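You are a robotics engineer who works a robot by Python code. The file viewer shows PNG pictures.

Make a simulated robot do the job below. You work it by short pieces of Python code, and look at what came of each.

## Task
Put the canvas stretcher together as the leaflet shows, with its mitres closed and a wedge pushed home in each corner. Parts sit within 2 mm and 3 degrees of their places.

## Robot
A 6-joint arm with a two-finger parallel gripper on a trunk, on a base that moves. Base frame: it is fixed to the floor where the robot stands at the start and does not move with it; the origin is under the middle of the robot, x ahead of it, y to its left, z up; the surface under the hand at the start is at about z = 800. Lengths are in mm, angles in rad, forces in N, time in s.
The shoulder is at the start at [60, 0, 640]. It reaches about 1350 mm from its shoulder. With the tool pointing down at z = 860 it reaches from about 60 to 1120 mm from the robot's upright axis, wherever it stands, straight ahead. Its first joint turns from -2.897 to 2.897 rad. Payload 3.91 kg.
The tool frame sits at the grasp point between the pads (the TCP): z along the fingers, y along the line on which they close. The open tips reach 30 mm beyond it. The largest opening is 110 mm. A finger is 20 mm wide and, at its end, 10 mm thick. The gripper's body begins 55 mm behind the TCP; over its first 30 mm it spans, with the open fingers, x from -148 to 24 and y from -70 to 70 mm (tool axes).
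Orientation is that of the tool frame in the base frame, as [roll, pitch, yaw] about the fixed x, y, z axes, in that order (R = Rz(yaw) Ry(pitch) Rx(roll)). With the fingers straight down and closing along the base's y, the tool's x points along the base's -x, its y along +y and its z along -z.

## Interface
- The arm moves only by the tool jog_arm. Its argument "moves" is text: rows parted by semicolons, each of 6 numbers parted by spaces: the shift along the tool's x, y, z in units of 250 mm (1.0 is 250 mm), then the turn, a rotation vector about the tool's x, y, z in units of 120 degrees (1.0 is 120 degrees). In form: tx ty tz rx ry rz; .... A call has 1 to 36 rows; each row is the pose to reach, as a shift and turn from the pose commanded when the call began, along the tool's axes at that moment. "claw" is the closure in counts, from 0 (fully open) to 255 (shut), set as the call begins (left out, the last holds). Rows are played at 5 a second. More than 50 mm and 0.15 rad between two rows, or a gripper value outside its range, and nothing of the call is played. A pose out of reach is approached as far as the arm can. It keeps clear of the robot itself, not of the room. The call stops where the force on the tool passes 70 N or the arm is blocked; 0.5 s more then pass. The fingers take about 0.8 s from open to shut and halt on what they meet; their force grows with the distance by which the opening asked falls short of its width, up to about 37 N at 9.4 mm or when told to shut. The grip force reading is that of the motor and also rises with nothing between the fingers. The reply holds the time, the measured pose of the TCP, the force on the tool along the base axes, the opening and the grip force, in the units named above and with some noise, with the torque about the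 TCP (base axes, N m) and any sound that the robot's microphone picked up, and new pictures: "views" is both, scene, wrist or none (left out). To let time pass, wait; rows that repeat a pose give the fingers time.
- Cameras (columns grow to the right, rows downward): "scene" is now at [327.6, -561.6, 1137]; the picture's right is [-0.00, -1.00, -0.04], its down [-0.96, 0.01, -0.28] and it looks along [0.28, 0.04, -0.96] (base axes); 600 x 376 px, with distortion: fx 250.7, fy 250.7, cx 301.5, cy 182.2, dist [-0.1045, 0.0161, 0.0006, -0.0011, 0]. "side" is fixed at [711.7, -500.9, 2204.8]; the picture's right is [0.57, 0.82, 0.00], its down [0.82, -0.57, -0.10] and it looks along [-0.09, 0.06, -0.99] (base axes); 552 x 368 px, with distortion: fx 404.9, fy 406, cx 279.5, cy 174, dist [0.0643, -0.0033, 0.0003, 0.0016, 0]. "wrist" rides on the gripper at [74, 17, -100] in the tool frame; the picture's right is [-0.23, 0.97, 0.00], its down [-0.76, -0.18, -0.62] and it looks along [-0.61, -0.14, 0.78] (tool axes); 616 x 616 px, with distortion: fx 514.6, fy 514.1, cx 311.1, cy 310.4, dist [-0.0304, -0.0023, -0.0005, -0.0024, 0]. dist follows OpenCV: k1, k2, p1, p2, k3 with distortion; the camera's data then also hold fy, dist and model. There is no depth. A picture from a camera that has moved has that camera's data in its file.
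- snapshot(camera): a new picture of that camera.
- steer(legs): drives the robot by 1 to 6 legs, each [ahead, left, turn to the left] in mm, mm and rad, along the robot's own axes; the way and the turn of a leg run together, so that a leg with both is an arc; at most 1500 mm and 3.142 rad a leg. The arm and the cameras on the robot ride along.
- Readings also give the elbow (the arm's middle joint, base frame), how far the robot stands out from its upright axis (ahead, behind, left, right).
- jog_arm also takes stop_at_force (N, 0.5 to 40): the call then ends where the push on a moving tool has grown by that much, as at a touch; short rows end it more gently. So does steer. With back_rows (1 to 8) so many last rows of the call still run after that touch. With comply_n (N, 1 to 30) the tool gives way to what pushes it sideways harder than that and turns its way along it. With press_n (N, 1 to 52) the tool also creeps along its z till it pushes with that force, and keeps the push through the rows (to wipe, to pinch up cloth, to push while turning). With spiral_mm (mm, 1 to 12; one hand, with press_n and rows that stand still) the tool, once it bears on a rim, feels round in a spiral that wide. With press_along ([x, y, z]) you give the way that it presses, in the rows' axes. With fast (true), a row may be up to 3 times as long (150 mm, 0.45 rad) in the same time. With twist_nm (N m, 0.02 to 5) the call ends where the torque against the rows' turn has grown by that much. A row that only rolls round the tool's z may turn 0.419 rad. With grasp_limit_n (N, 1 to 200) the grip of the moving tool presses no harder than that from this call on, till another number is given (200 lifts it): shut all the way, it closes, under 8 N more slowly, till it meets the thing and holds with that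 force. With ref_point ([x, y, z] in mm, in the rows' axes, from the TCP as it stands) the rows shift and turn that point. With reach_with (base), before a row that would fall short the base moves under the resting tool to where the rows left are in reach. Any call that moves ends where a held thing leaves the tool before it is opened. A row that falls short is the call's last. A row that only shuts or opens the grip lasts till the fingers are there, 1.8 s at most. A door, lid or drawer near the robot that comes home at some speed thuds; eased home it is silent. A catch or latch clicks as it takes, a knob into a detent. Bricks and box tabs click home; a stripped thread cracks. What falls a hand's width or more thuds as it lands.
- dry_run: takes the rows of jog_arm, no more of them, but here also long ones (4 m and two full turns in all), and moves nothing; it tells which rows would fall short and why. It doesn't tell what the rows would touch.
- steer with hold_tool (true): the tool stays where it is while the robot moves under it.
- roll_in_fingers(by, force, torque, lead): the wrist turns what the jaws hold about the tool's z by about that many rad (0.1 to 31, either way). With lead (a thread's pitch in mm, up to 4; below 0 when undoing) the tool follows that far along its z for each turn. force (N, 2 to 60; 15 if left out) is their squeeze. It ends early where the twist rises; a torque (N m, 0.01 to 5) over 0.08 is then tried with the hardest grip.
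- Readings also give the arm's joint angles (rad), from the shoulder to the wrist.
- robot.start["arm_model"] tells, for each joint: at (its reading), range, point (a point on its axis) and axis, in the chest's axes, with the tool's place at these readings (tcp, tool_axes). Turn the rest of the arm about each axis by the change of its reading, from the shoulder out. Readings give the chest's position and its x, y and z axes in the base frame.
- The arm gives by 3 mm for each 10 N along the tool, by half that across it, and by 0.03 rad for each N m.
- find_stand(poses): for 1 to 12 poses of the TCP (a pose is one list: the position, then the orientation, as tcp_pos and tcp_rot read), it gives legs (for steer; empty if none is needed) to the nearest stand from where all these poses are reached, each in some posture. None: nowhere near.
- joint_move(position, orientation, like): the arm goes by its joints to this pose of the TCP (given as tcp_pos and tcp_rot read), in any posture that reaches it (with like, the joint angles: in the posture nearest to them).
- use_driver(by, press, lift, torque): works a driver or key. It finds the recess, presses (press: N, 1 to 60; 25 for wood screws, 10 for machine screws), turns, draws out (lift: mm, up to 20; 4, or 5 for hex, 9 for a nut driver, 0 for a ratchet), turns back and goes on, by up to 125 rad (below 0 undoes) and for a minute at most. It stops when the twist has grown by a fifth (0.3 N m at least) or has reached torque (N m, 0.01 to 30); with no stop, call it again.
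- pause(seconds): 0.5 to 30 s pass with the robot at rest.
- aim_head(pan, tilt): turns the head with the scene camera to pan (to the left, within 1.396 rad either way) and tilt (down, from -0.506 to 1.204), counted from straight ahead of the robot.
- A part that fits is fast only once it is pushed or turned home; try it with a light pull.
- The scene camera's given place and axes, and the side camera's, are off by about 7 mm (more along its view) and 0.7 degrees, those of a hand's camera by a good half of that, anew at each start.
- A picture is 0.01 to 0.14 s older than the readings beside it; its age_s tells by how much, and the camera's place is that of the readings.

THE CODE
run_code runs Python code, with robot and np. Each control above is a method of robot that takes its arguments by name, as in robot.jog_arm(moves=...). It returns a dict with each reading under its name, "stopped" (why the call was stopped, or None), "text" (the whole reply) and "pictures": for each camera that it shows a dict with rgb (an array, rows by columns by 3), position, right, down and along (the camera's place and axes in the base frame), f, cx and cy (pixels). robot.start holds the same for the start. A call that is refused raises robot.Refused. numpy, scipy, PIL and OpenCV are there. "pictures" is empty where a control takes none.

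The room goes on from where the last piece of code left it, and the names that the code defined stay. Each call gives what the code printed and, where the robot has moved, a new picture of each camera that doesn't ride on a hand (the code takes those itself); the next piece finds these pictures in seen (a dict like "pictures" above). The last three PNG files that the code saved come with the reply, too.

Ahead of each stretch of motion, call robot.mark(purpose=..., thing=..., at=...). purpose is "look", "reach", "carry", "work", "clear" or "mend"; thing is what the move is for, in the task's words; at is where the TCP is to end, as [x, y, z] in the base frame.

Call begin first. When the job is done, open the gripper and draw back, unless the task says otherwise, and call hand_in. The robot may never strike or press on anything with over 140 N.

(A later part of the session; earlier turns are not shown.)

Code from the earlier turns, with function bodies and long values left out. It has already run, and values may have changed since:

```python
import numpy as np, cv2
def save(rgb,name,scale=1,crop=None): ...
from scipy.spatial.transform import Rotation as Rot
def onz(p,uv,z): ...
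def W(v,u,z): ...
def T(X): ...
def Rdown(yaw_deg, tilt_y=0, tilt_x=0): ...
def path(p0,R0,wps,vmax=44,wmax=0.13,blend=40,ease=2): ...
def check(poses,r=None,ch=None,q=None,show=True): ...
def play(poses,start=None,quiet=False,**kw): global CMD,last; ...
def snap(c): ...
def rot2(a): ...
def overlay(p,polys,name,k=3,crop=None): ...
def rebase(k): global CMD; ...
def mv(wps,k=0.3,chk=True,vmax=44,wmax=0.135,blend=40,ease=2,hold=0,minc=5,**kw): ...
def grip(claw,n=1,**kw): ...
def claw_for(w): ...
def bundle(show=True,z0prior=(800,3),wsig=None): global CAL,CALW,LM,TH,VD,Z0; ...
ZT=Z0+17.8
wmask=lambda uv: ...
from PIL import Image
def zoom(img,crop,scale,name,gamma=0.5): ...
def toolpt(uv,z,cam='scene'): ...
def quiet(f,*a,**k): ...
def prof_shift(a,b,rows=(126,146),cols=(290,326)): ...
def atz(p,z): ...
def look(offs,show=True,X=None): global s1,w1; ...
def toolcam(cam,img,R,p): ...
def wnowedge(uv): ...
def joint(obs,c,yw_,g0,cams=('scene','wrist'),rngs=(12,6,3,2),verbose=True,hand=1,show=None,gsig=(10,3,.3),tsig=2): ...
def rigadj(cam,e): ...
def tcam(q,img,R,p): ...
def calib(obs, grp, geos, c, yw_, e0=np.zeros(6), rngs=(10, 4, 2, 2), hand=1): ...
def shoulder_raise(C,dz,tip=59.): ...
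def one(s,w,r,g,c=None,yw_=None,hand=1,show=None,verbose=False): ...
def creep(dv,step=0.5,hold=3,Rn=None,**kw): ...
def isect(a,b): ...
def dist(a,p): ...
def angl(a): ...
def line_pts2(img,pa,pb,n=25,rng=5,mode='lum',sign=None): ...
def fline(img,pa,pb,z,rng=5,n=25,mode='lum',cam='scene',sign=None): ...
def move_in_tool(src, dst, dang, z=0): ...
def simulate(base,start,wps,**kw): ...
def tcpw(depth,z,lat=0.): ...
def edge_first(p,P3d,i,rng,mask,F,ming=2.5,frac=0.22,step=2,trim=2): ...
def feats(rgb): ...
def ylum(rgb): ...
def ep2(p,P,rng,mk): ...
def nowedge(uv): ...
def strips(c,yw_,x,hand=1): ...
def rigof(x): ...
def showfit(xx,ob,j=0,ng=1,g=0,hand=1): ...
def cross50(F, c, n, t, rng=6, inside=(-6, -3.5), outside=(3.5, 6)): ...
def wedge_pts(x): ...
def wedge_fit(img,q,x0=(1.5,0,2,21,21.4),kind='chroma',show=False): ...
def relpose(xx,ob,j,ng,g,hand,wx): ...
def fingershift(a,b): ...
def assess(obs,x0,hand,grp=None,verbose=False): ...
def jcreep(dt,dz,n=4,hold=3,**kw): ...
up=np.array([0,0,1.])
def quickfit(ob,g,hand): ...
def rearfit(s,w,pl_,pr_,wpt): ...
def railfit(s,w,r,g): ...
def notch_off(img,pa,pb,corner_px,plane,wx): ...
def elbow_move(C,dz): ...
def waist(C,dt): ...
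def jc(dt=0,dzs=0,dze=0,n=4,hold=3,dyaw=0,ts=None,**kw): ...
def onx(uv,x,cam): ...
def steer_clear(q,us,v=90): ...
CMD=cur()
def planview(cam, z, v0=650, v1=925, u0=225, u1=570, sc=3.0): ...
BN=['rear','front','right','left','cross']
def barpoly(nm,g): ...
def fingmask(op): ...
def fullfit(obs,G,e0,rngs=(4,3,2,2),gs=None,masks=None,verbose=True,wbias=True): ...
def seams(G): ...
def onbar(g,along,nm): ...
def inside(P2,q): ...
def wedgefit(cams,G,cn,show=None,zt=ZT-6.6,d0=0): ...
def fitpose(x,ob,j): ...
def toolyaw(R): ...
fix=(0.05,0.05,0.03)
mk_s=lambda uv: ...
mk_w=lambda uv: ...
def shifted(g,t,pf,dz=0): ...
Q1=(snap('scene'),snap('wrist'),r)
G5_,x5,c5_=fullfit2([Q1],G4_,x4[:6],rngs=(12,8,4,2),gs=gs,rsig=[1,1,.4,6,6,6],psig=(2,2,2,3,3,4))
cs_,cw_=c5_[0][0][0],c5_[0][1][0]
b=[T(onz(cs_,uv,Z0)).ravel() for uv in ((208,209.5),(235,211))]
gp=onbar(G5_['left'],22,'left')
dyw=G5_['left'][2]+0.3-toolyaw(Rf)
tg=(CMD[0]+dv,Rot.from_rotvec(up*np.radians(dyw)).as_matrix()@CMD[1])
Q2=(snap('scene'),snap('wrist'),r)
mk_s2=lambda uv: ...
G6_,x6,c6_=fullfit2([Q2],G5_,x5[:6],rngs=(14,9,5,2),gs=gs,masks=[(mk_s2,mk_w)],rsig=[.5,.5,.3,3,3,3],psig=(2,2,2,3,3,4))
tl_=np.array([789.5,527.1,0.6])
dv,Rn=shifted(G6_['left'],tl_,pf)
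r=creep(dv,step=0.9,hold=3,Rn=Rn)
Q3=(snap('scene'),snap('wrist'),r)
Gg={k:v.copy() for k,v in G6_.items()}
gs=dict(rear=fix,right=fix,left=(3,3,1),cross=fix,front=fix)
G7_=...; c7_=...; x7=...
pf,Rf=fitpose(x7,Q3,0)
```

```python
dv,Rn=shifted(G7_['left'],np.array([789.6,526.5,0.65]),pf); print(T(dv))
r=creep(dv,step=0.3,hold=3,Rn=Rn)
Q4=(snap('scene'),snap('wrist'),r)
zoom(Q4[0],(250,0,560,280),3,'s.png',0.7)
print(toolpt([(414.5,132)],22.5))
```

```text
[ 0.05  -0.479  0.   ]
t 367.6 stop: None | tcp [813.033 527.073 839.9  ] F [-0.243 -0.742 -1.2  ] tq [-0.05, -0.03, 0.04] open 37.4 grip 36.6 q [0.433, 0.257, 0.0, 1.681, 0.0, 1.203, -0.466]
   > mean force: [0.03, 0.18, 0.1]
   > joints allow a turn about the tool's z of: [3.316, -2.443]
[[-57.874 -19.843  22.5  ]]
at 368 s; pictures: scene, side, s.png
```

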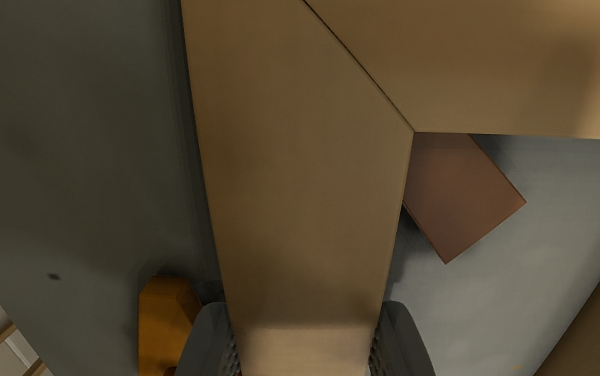

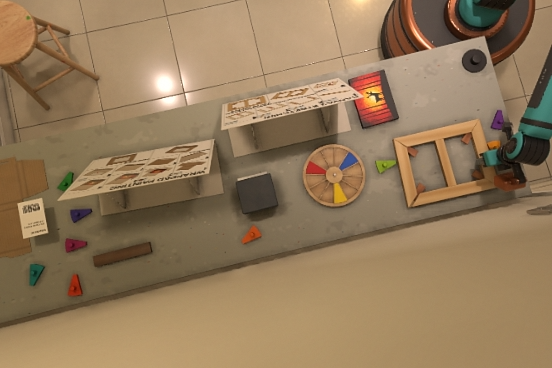

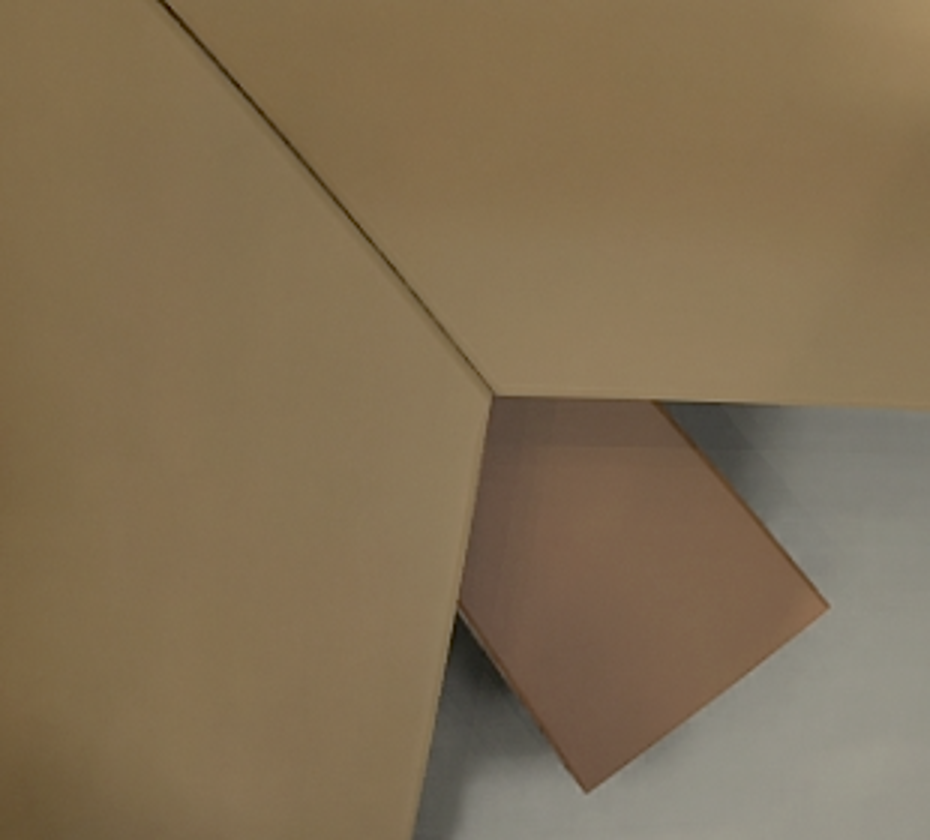

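```python
def wedge_close(cam,cpx,a,b,ya,zs=None):
    c=T(onz(cam,cpx,ZT)).ravel()[:2]; ax=rot2(ya)@np.array([1,0]); nn=np.array([-ax[1],ax[0]])
    for z in (zs or (ZT-6.3,ZT-6.8,ZT-7.3)):
        A=T(onz(cam,a,z)).ravel()[:2]; B=T(onz(cam,b,z)).ravel()[:2]; m=(A+B)/2-c; e=(A-B)/np.linalg.norm(A-B); e*=np.sign(e@nn)
        print('z %.1f width %.2f out %.2f side %.2f angle %.2f'%(ZT-z,np.linalg.norm(A-B),-m@ax,m@nn,-np.degrees(np.arcsin(e@ax))))
wedge_close(c7_[0][0][0],(414.5,132),(445.5,264.3),(526.3,202),45.76)
G7_['left']=np.array([789.7,526.7,0.7])
p0,R0=CMD
gp=onbar(G7_['right'],17,'right'); Rg=Rdown(G7_['right'][2]+0.27); print(gp)
robot.mark(purpose='mend',thing='right short bar',at=[float(a) for a in W(gp[0],gp[1],878)])
ps=[CMD,CMD]+path(p0,R0,[(p0+up*36,R0),(W(805,480,915),R0),(W(805,300,915),Rg),(W(gp[0],gp[1],895),Rg),(W(gp[0],gp[1],878),Rg)],blend=22)
check(ps); r=play(ps+[ps[-1]]*2,start=CMD,claw=claw_for(50)); rebase(0.3)
R1=(snap('scene'),snap('wrist'),r)
gs=dict(rear=(0.3,0.3,.15),right=(1,1,0.3),left=fix,cross=(0.3,0.3,0.15),front=(1,1,.3))
G8_,x8,c8_=fullfit2([R1],G7_,x7[:6],rngs=(12,8,4,2),gs=gs,rsig=[1,1,.4,6,6,6],psig=(2,2,2,3,3,4)); seams(G8_)
overlay(c8_[0][0][0],[barpoly(k,G8_[k]) for k in BN],'a.png',2); overlay(c8_[0][1][0],[barpoly(k,G8_[k]) for k in BN],'b.png',2,(0,0,616,420))
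pf,Rf=fitpose(x8,R1,0); print(T(pf),toolyaw(Rf),T(CMD[0]),toolyaw(CMD[1]))
```

```text
z 6.3 width 25.03 out 37.89 side -0.01 angle 2.00
z 6.8 width 25.29 out 38.48 side -0.09 angle 2.00
z 7.3 width 25.54 out 39.07 side -0.17 angle 2.00
[808.939 257.333]
n 12 ikerr 0.0 dq 0.07 q [0.72, 0.5, 0.0, 1.25, 0.0, 1.39, -0.7] {'leaf1': (210, 'cam', 10), 'leaf2': (563, 'body', 10), 'box': (384, 'body', 11), 'edge': (111, 'upper', 10), 'wall': (33, 'head', 0)} elbow [ 403.542  623.718 1137.526]
t 370.7 stop: None | tcp [810.445 256.817 879.4  ] F [-0.058 -1.207  0.5  ] tq [-0.01, -0.0, 0.03] open 50.2 grip 0.2 q [0.716, 0.496, 0.0, 1.25, -0.002, 1.391, -0.702]
   > mean force: [-0.71, 0.03, -0.57]
   > joints allow a turn about the tool's z of: [3.665, -2.269]
rig [ 0.07 -1.38  0.09  1.52  1.97 -1.73] pose [-0.43  0.35  1.23 -0.26  1.2   1.54] bias [0.32 0.02]
0s-rear -,-,26:-0.02,16:0.02 | 0s-right 37:0.02,15:-0.01,28:0.10,- | 0s-cross 37:-0.04,-,25:-0.05,- | 0w-rear -,-,16:0.00,- | 0w-right 18:0.00,-,18:0.00,-
{'rear': [891.91, 396.68, 0.6], 'front': [689.53, 394.48, 0.5], 'right': [792.8, 258.16, -2.1], 'left': [789.7, 526.7, 0.7], 'cross': [790.42, 395.99, 0.57]}
FR gap in 3.22 out 0.78  short bar deeper by 0.34
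RR gap in 6.43 out 8.96  short bar deeper by 8.19
FL gap in 0.31 out 0.12  short bar deeper by -0.23
RL gap in 0.02 out 0.11  short bar deeper by 0.30
cross- front gap -0.10 side 0.53 angle 0.07
cross- rear gap 0.49 side 0.33 angle -0.04
[809.921 256.985 880.627] -1.5952603770136649 [809.391 257.178 878.42 ] -1.7749897019525749
at 371 s; pictures: scene, side, a.png, b.png
```

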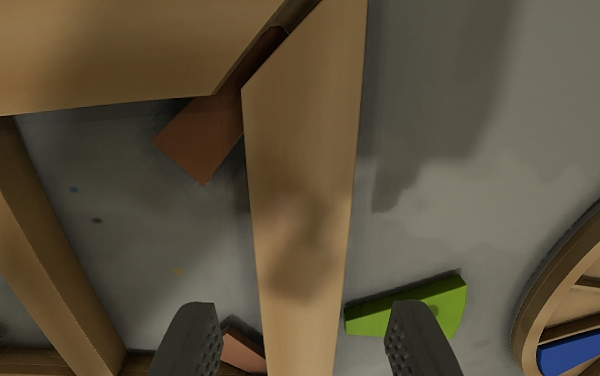

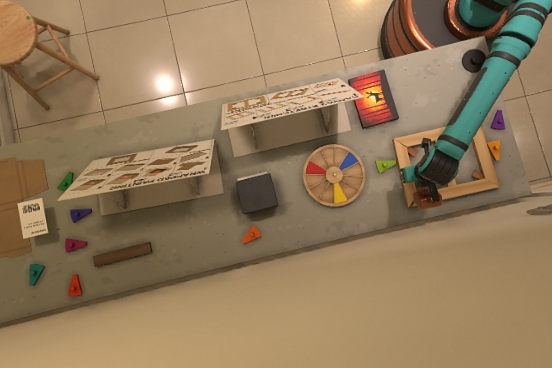

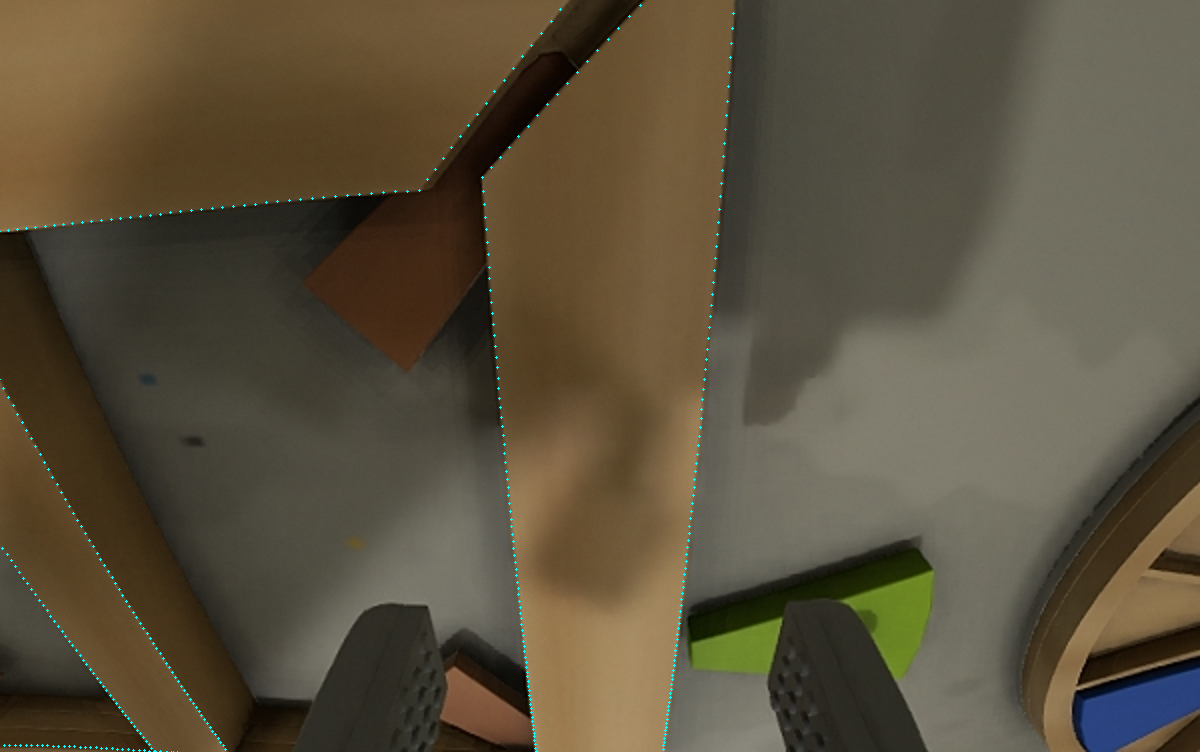

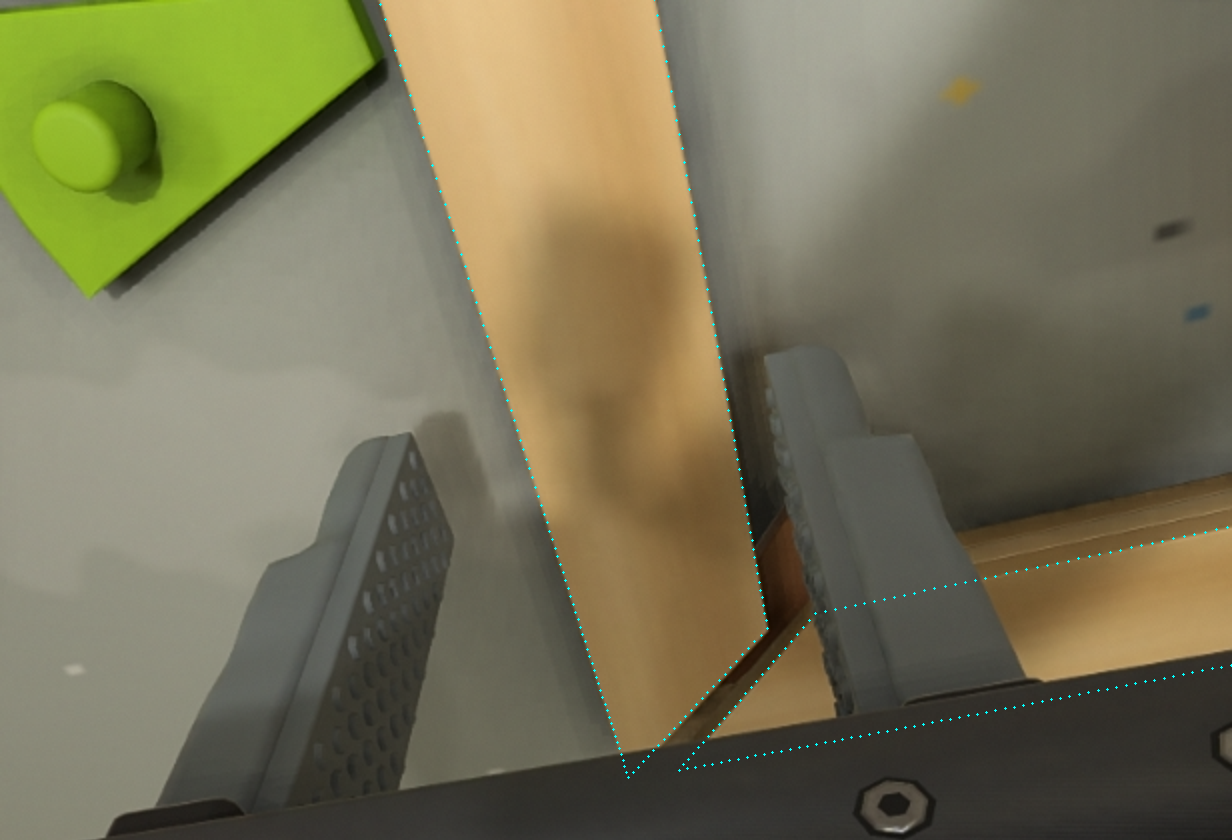

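```python
gp=onbar(G8_['right'],19,'right'); dv=W(gp[0],gp[1],839.5)-pf; dyw=G8_['right'][2]+0.27-toolyaw(Rf); print(T(dv),dyw)
tg=(CMD[0]+dv,Rot.from_rotvec(up*np.radians(dyw)).as_matrix()@CMD[1])
robot.mark(purpose='mend',thing='right short bar',at=[float(a) for a in tg[0]])
r=mv([tg],vmax=13,hold=2,k=0)
r=grip(255,n=2)
R2=(snap('scene'),snap('wrist'),r)
gs=dict(rear=fix,right=(0.5,3,1),left=fix,cross=fix,front=fix)
G9_,x9,c9_=fullfit2([R2],G8_,x8[:6],rngs=(14,9,5,2),gs=gs,masks=[(mk_s2,mk_w)],rsig=[.5,.5,.3,3,3,3],psig=(2,2,2,3,3,4)); seams(G9_)
overlay(c9_[0][0][0],[barpoly(k,G9_[k]) for k in BN],'a.png',2); overlay(c9_[0][1][0],[barpoly(k,G9_[k]) for k in BN],'b.png',2,(0,0,616,420))
pf,Rf=fitpose(x9,R2,0); print(T(pf),toolyaw(Rf),T(CMD[0]),toolyaw(CMD[1]))
```

```text
[  1.87    0.485 -41.127] -0.23001169057459459
n 8 ikerr 0.0 dq 0.02 q [0.72, 0.51, 0.0, 1.3, 0.0, 1.32, -0.7] {'leaf1': (213, 'cam', 0), 'leaf2': (564, 'body', 0), 'box': (382, 'body', 2), 'edge': (107, 'upper', 4), 'wall': (36, 'head', 3)} elbow [ 408.112  619.405 1132.898]
t 372.4 stop: None | tcp [811.525 257.891 836.3  ] F [-0.465 -0.185  0.   ] tq [0.03, 0.01, 0.01] open 50.2 grip 0.1 q [0.716, 0.506, 0.0, 1.311, -0.002, 1.318, -0.7]
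   > mean force: [0.15, 0.34, -0.33]
   > joints allow a turn about the tool's z of: [3.665, -2.269]
   off by [ 0.263  0.229 -0.993] [-1.768  1.458  5.618]
t 373.4 stop: None | tcp [811.321 258.133 836.4  ] F [ 0.351 -0.614  0.1  ] tq [0.01, -0.06, 0.0] open 37.3 grip 36.2 q [0.716, 0.506, 0.0, 1.311, 0.0, 1.321, -0.695]
   > mean force: [-0.12, -0.31, 0.45]
   > joints allow a turn about the tool's z of: [3.665, -2.269]
rig [ 0.12 -1.47  0.11  1.63  1.36 -1.27] pose [-0.8   0.13  1.23  0.02  0.26  0.65] bias [ 0.04 -0.08]
0s-rear -,-,8:-0.01,9:0.02 | 0s-right 13:-0.04,8:-0.00,12:0.00,- | 0w-right 19:-0.01,-,13:0.01,-
{'rear': [891.91, 396.68, 0.6], 'front': [689.53, 394.48, 0.5], 'right': [792.72, 258.61, -2.09], 'left': [789.7, 526.7, 0.7], 'cross': [790.42, 395.99, 0.57]}
FR gap in 2.85 out 0.42  short bar deeper by 0.10
RR gap in 6.17 out 8.69  short bar deeper by 7.81
FL gap in 0.31 out 0.12  short bar deeper by -0.23
RL gap in 0.02 out 0.11  short bar deeper by 0.30
cross- front gap -0.10 side 0.53 angle 0.07
cross- rear gap 0.49 side 0.33 angle -0.04
[810.526 257.963 837.633] -1.8750947761642411 [811.261 257.663 837.293] -2.005001392527167
at 373 s; pictures: scene, side, a.png, b.png
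```

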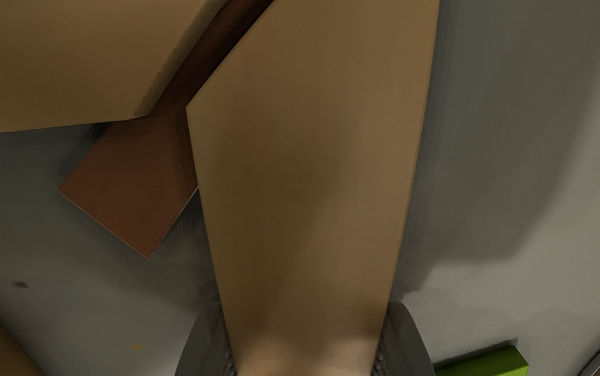

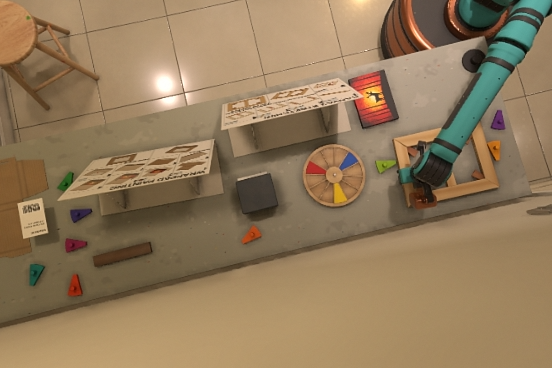

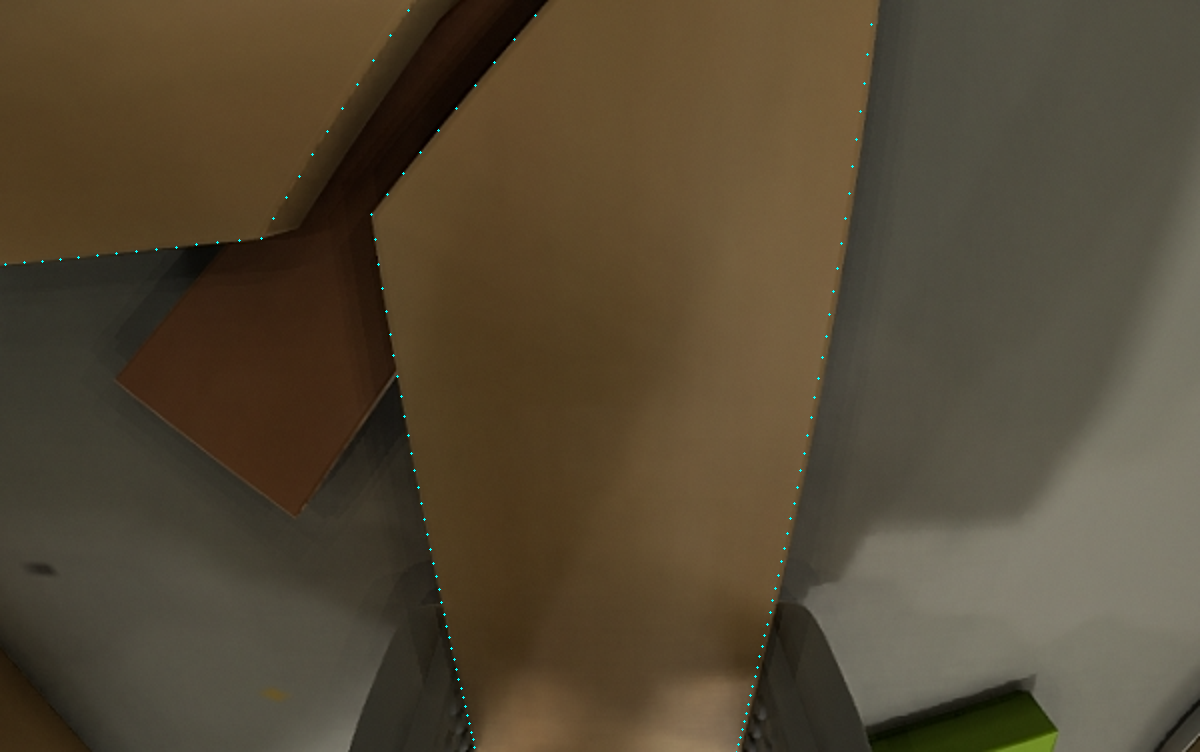

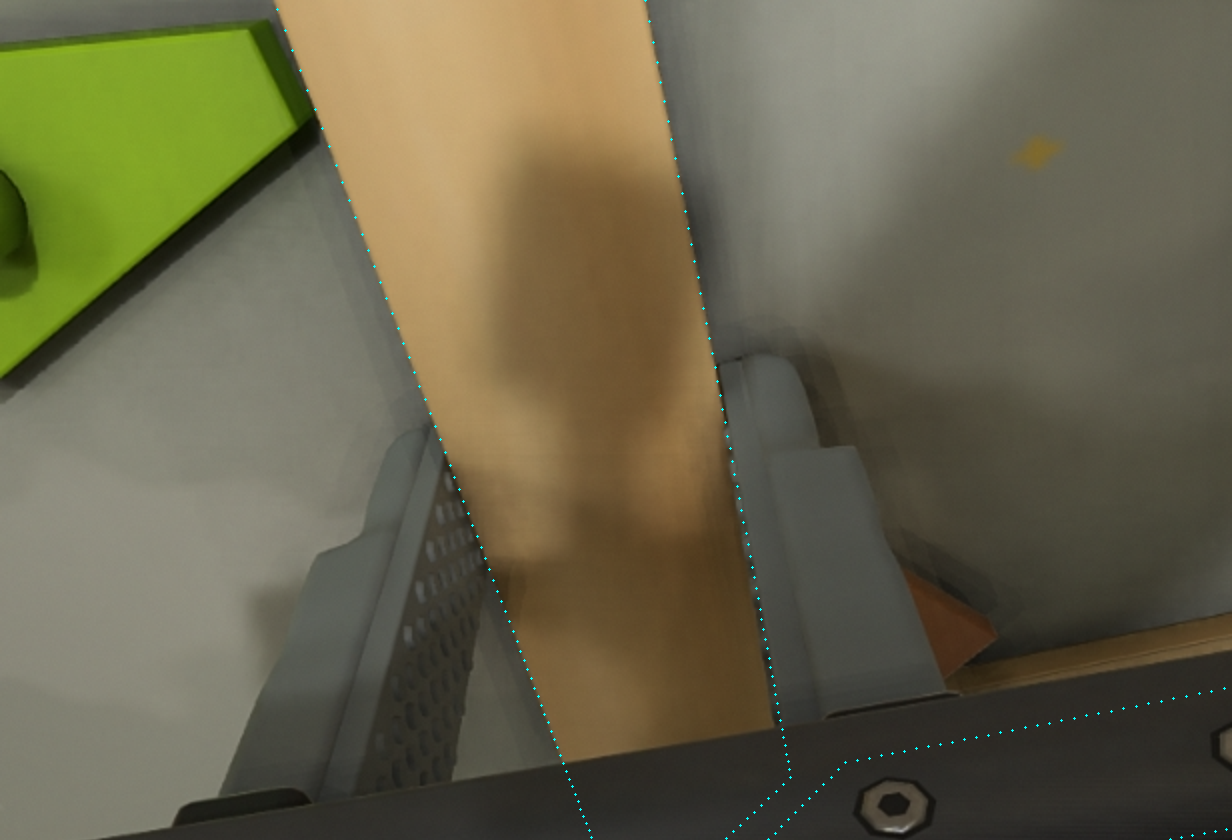

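```python
tr_=np.array([792.15,264.1,0.57])
dv,Rn=shifted(G9_['right'],tr_,pf); print(T(dv))
robot.mark(purpose='mend',thing='right short bar',at=[float(a) for a in CMD[0]+dv])
p0,R0=CMD; e=Rot.from_matrix(Rn@R0.T).as_rotvec(); n=8
ps=[(p0+dv*(i+1)/n,Rot.from_rotvec(e*min(1,(i+1.6)/n)).as_matrix()@R0) for i in range(n)]
r=play(ps+[ps[-1]]*3,start=CMD)
R3=(snap('scene'),snap('wrist'),r)
Gg={k:v.copy() for k,v in G9_.items()}; Gg['right']=tr_.copy()
gs=dict(rear=fix,right=(3,3,1),left=fix,cross=fix,front=fix)
G10_,x10,c10_=fullfit2([R3],Gg,x9[:6],rngs=(14,9,5,3,2),gs=gs,masks=[(mk_s2,mk_w)],rsig=[.3,.3,.2,2,2,2],psig=(2,2,2,3,3,4)); seams(G10_)
overlay(c10_[0][0][0],[barpoly(k,G10_[k]) for k in BN],'a.png',2); overlay(c10_[0][1][0],[barpoly(k,G10_[k]) for k in BN],'b.png',2,(0,0,616,420))
pf,Rf=fitpose(x10,R3,0); print(T(pf),toolyaw(Rf),T(CMD[0]),toolyaw(CMD[1]))
```

```text
[-0.557  6.313  0.   ]
t 375.7 stop: None | tcp [811.351 263.203 836.7  ] F [ 0.686 -0.373  0.6  ] tq [-0.01, -0.02, -0.06] open 37.3 grip 36.6 q [0.71, 0.501, 0.0, 1.321, 0.0, 1.318, -0.733]
   > mean force: [0.01, -0.29, 0.1]
   > joints allow a turn about the tool's z of: [3.665, -2.269]
rig [ 0.14 -1.49  0.12  1.71  0.99 -1.16] pose [-0.72  0.96  1.   -0.11  0.08  1.94] bias [ 0.06 -0.09]
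0s-rear -,-,10:-0.00,9:-0.00 | 0s-right 14:-0.10,8:-0.01,12:0.02,- | 0w-right 19:0.02,-,13:0.04,-
{'rear': [891.91, 396.68, 0.6], 'front': [689.53, 394.48, 0.5], 'right': [792.5, 263.74, 0.35], 'left': [789.7, 526.7, 0.7], 'cross': [790.42, 395.99, 0.57]}
FR gap in 0.92 out 0.78  short bar deeper by -0.33
RR gap in 0.69 out 0.93  short bar deeper by 1.09
FL gap in 0.31 out 0.12  short bar deeper by -0.23
RL gap in 0.03 out 0.12  short bar deeper by 0.30
cross- front gap -0.10 side 0.53 angle 0.07
cross- rear gap 0.49 side 0.33 angle -0.04
[810.33  263.828 837.696] 0.5480035122049557 [810.704 263.976 837.293] 0.6520977665009081
at 376 s; pictures: scene, side, a.png, b.png
```

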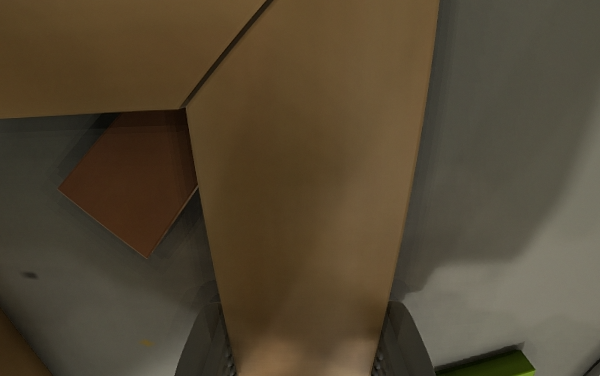

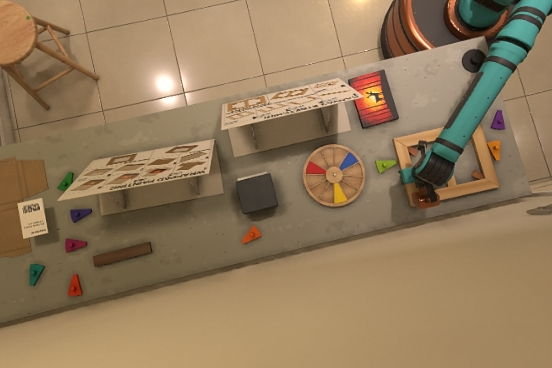

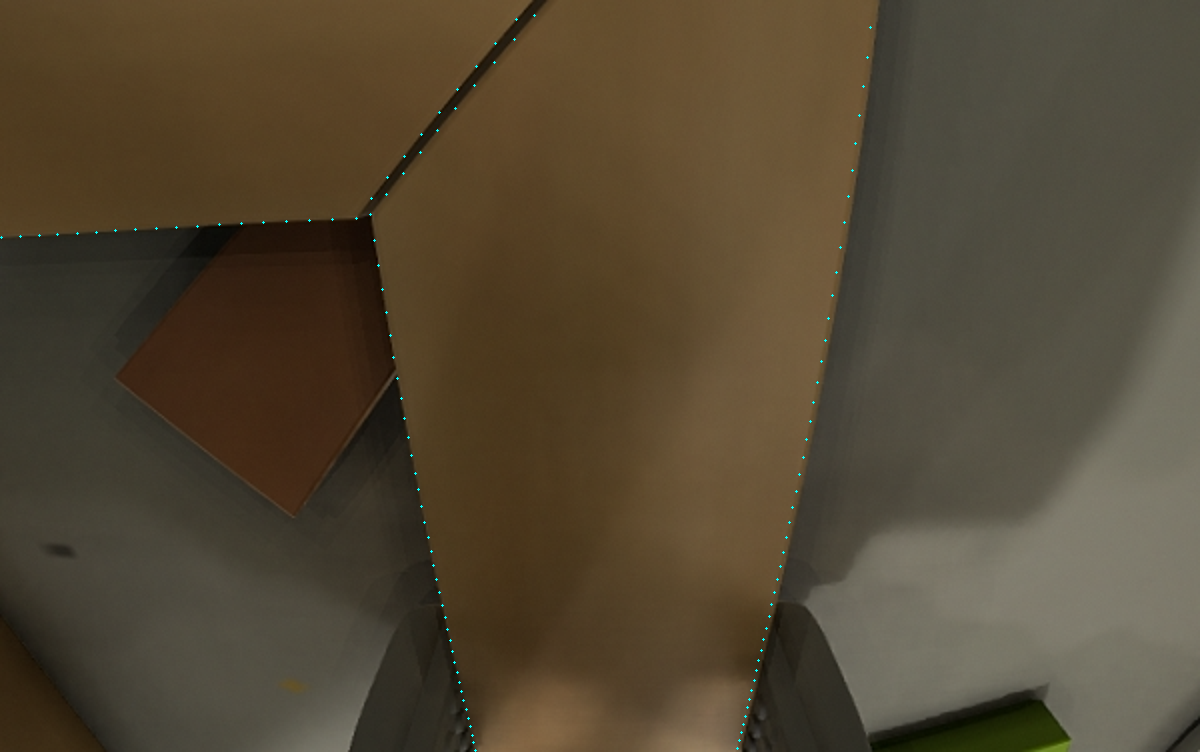

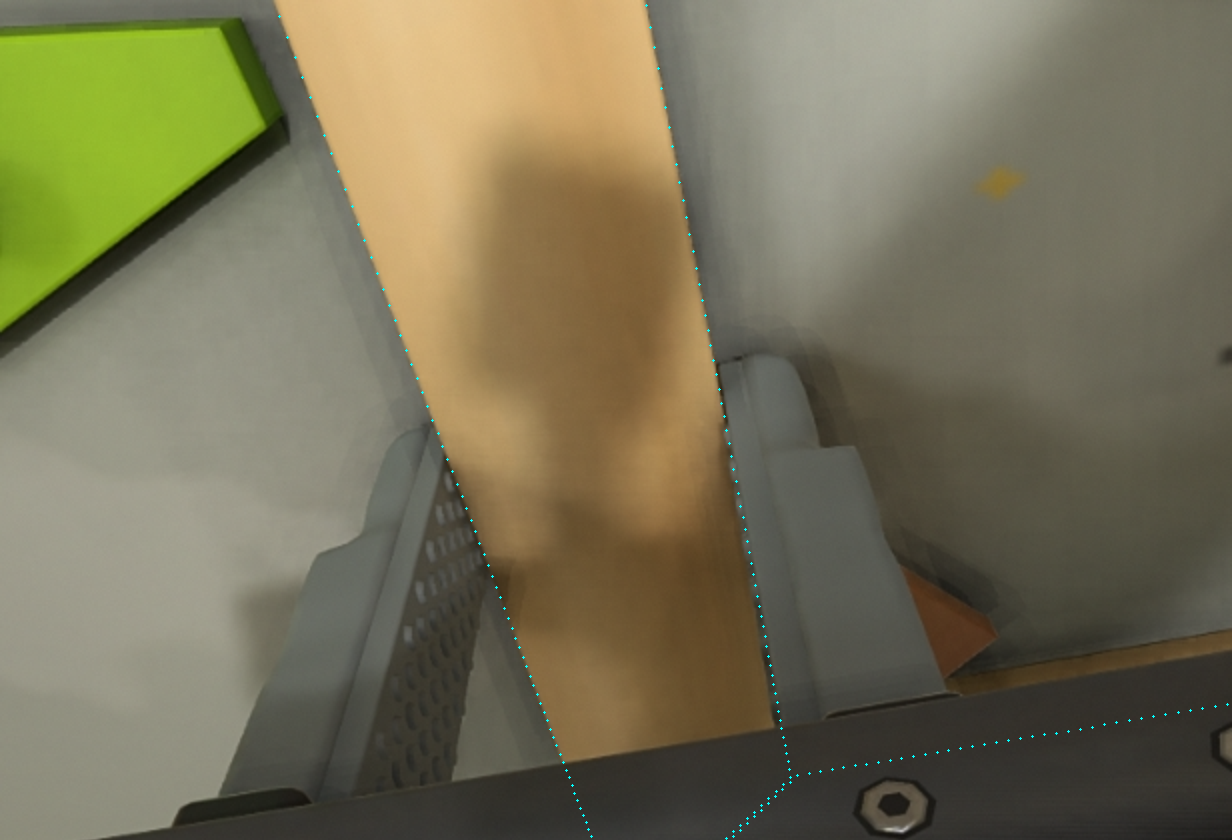

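```python
dv,Rn=shifted(G10_['right'],np.array([792.25,264.6,0.55]),pf); print(T(dv))
r=creep(dv,step=0.35,hold=3,Rn=Rn)
R4=(snap('scene'),snap('wrist'),r)
zoom(R4[0],(30,0,340,280),3,'s.png',0.6); save(R4[1]['rgb'],'w.png',1.3)
```

```text
[-0.253  0.927  0.   ]
t 377.0 stop: None | tcp [810.983 264.671 837.8  ] F [-0.652 -0.797  0.6  ] tq [-0.05, -0.16, -0.08] open 37.3 grip 36.3 q [0.709, 0.499, 0.0, 1.325, 0.0, 1.316, -0.74]
   > mean force: [-0.35, -0.15, 1.24]
   > joints allow a turn about the tool's z of: [3.665, -2.269]
at 378 s; pictures: scene, side, s.png, w.png
```

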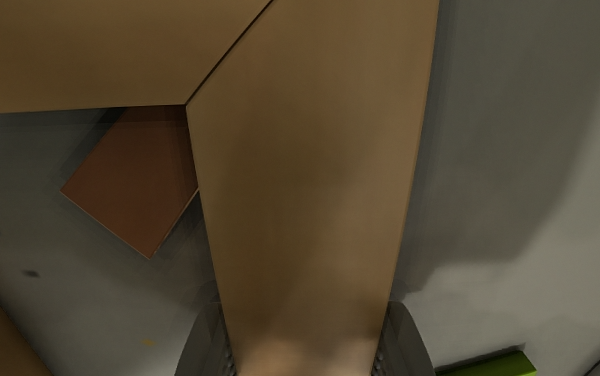

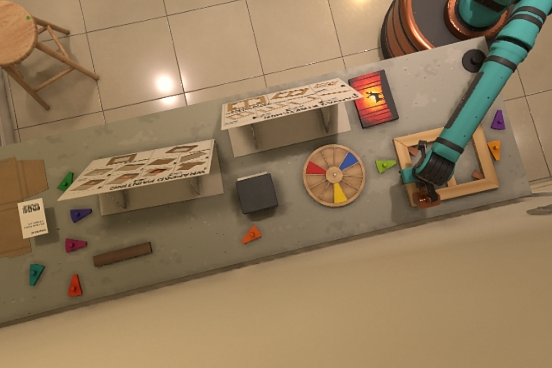

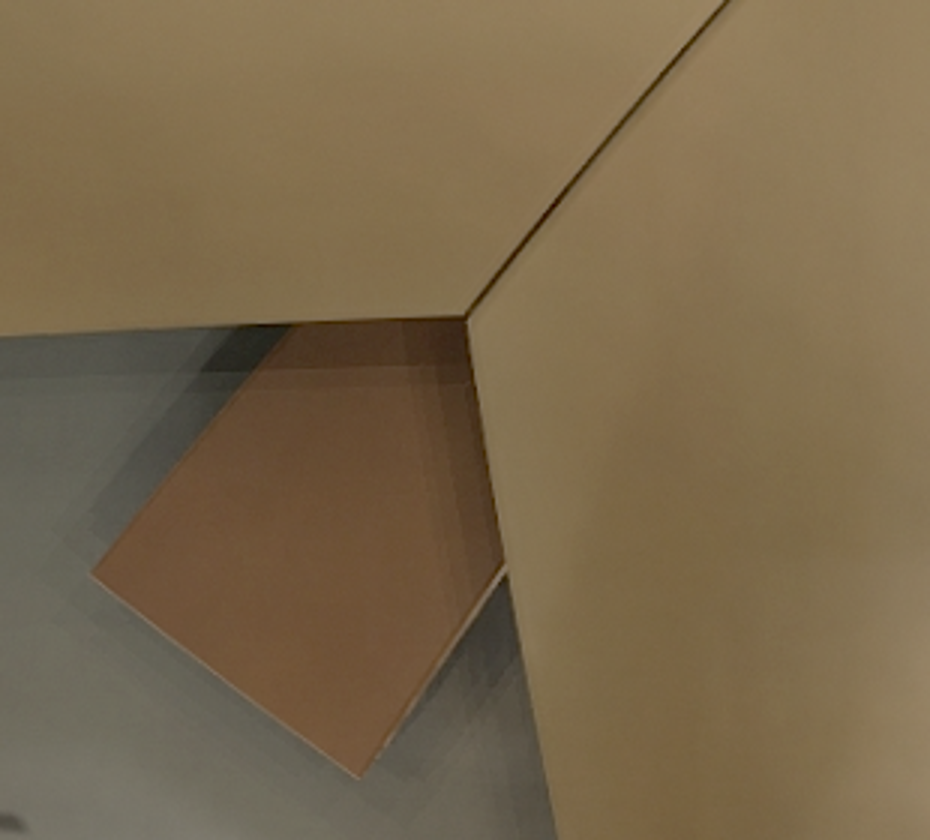

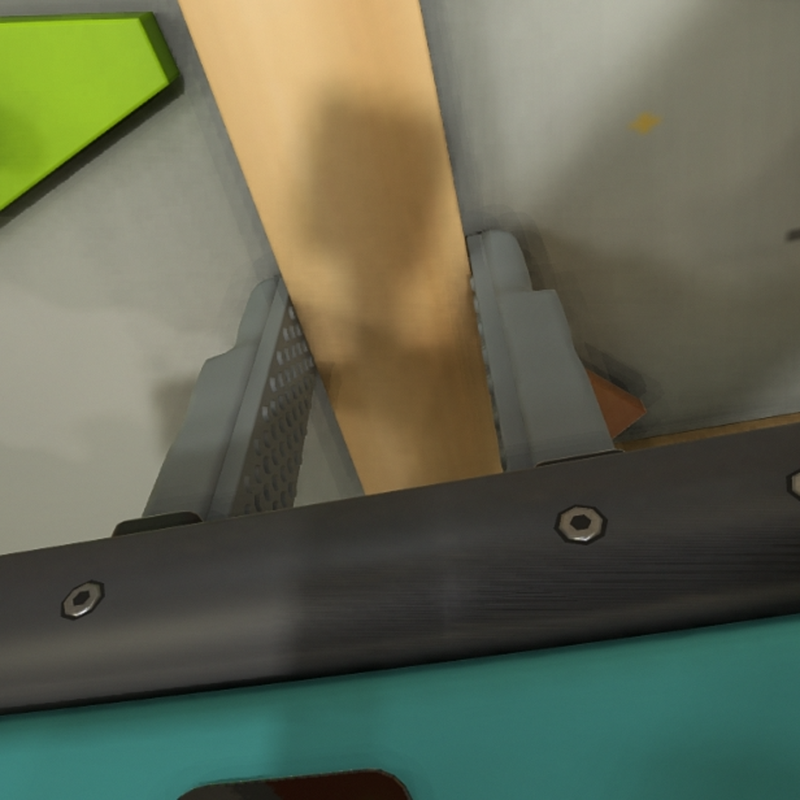

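```python
wedge_close(c10_[0][0][0],(185.7,106),(60.3,191),(149.5,259),-45+0.35)
G10_['right']=np.array([792.25,264.6,0.55])
p0,R0=CMD
robot.mark(purpose='clear',thing='canvas stretcher',at=[float(a) for a in W(730,395,1005)])
ps=[CMD,CMD]+path(p0,R0,[(p0+up*45,R0),(W(730,395,1005),Rdown(8))],blend=22)
check(ps); r=play(ps+[ps[-1]]*2,start=CMD,claw=claw_for(56)); rebase(0.3)
OV2=(snap('scene'),snap('wrist'),r)
save(OV2[0]['rgb'],'s.png',2); save(OV2[1]['rgb'],'w.png',1.5)
```

```text
z 6.3 width 25.17 out 38.55 side 0.20 angle -2.01
z 6.8 width 25.44 out 39.13 side 0.30 angle -2.01
z 7.3 width 25.71 out 39.71 side 0.41 angle -2.01
n 10 ikerr 0.0 dq 0.06 q [0.65, 0.22, 0.0, 1.43, 0.0, 1.49, -0.8] {'leaf1': (217, 'cam', 3), 'leaf2': (573, 'body', 3), 'box': (389, 'body', 0), 'edge': (110, 'upper', 0), 'wall': (37, 'head', 0)} elbow [ 297.741  733.745 1208.631]
t 380.4 stop: None | tcp [ 730.409  394.062 1005.3  ] F [-0.705  0.15   0.6  ] tq [0.02, 0.01, -0.02] open 56.4 grip 0.0 q [0.651, 0.216, 0.0, 1.429, 0.003, 1.492, -0.803]
   > mean force: [0.05, -0.05, 0.03]
   > joints allow a turn about the tool's z of: [3.665, -2.094]
at 380 s; pictures: scene, side, s.png, w.png
```

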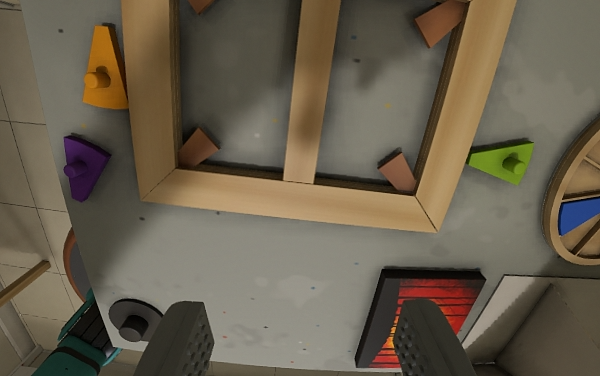

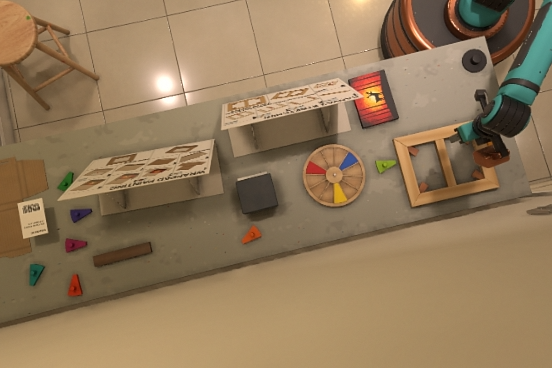

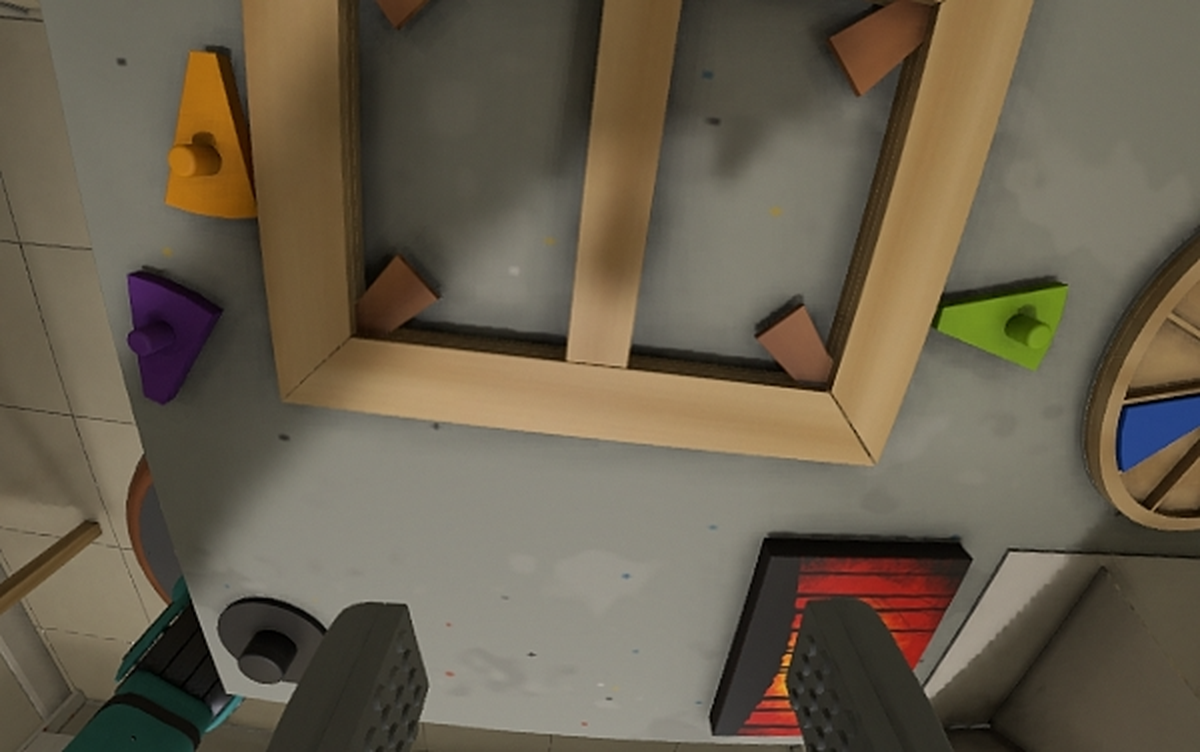

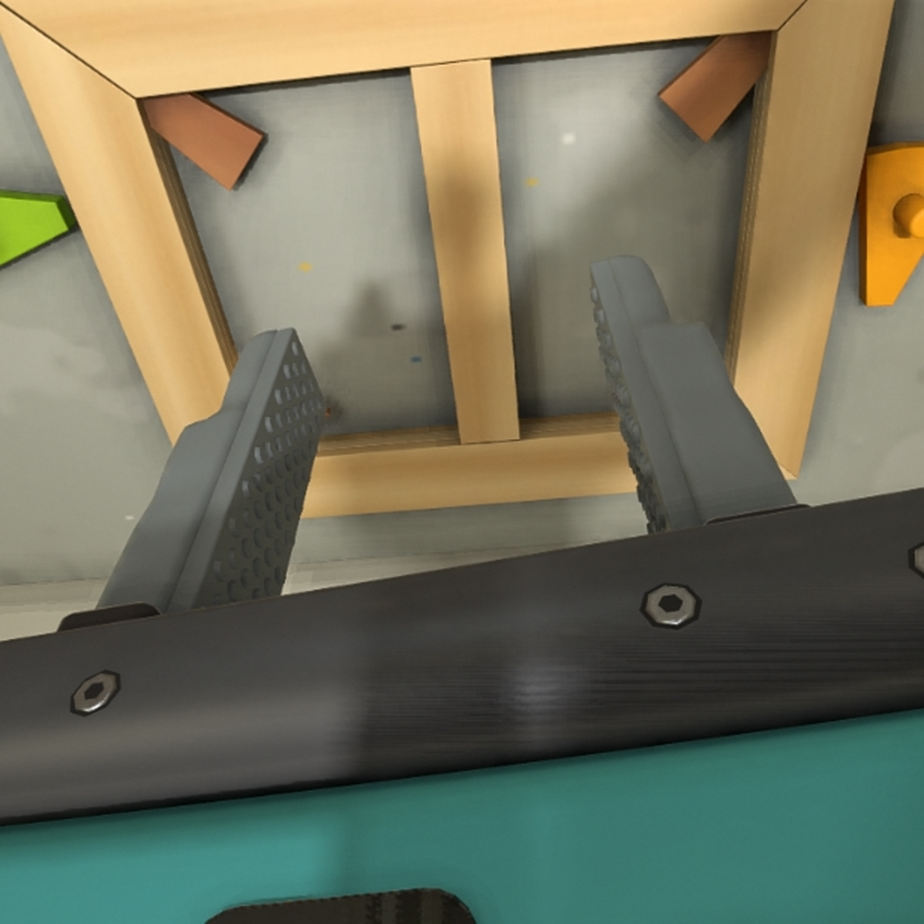

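```python
mk_w3=lambda uv: wmask(uv) and not(uv[1]>210 and 100<uv[0]<225) and not(uv[1]>160 and 385<uv[0]<540)
gs={k:(2,2,1) for k in BN}
GF,xF_,cF=fullfit2([OV2],G10_,x10[:6],rngs=(5,3,2,2),gs=gs,masks=[(lambda uv: uv[1]<290,mk_w3)],rsig=[1,1,.4,6,6,6],psig=(.7,.7,2,3,3,2)); seams(GF)
for cn in ('FL','FR','RR'):
    wedgefit(cF[0][:1],GF,cn)
for cn in ('FL','FR'):
    wedgefit(cF[0][1:],GF,cn)
zoom(OV2[1],(70,30,200,140),8,'a.png',0.8); zoom(OV2[1],(420,0,550,110),8,'b.png',0.8)
Image.fromarray(planview(cF[0][1][0],ZT-6.8,sc=3)).save('c.png')
```

```text
rig [-0.31 -1.72  0.62  2.11 -2.73 -1.09] pose [-0.84  0.47  2.61  0.6   1.45  0.06] bias [0.04 0.18]
0s-front 98:-0.04,23:0.20,73:-0.06,23:0.15 | 0s-right 69:-0.10,-,53:-0.12,23:0.15 | 0s-left 54:-0.13,22:0.07,43:-0.15,- | 0s-cross 47:0.14,-,46:0.20,11:0.42 | 0w-rear 20:-0.01,-,17:-0.14,- | 0w-front -,21:-0.04,73:-0.05,3:-0.20 | 0w-right 47:-0.01,-,28:-0.03,22:-0.10 | 0w-left 56:-0.04,3:-0.33,24:-0.10,- | 0w-cross 53:0.16,10:0.44,25:0.44,11:0.02
{'rear': [894.35, 396.69, 0.34], 'front': [690.28, 394.24, 0.53], 'right': [793.6, 263.66, 0.74], 'left': [791.34, 527.26, 0.71], 'cross': [792.07, 395.53, 0.76]}
FR gap in 1.32 out 1.53  short bar deeper by -0.14
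RR gap in 1.08 out 0.70  short bar deeper by 0.12
FL gap in 1.53 out 1.36  short bar deeper by -0.36
RL gap in 1.28 out 1.63  short bar deeper by -0.28
cross- front gap 0.79 side 0.02 angle 0.23
cross- rear gap 1.29 side 0.05 angle 0.42
FL wedge end 41.21 out, side 0.72 (tip side 1.34), angle 0.58
FR wedge end 42.40 out, side -1.98 (tip side -0.44), angle 1.43
RR wedge end 40.90 out, side 0.79 (tip side 0.63), angle -0.15
FL wedge end 40.28 out, side 0.88 (tip side 1.10), angle 0.20
FR wedge end 38.36 out, side -2.18 (tip side -0.75), angle 1.34
at 380 s; pictures: a.png, b.png, c.png
```

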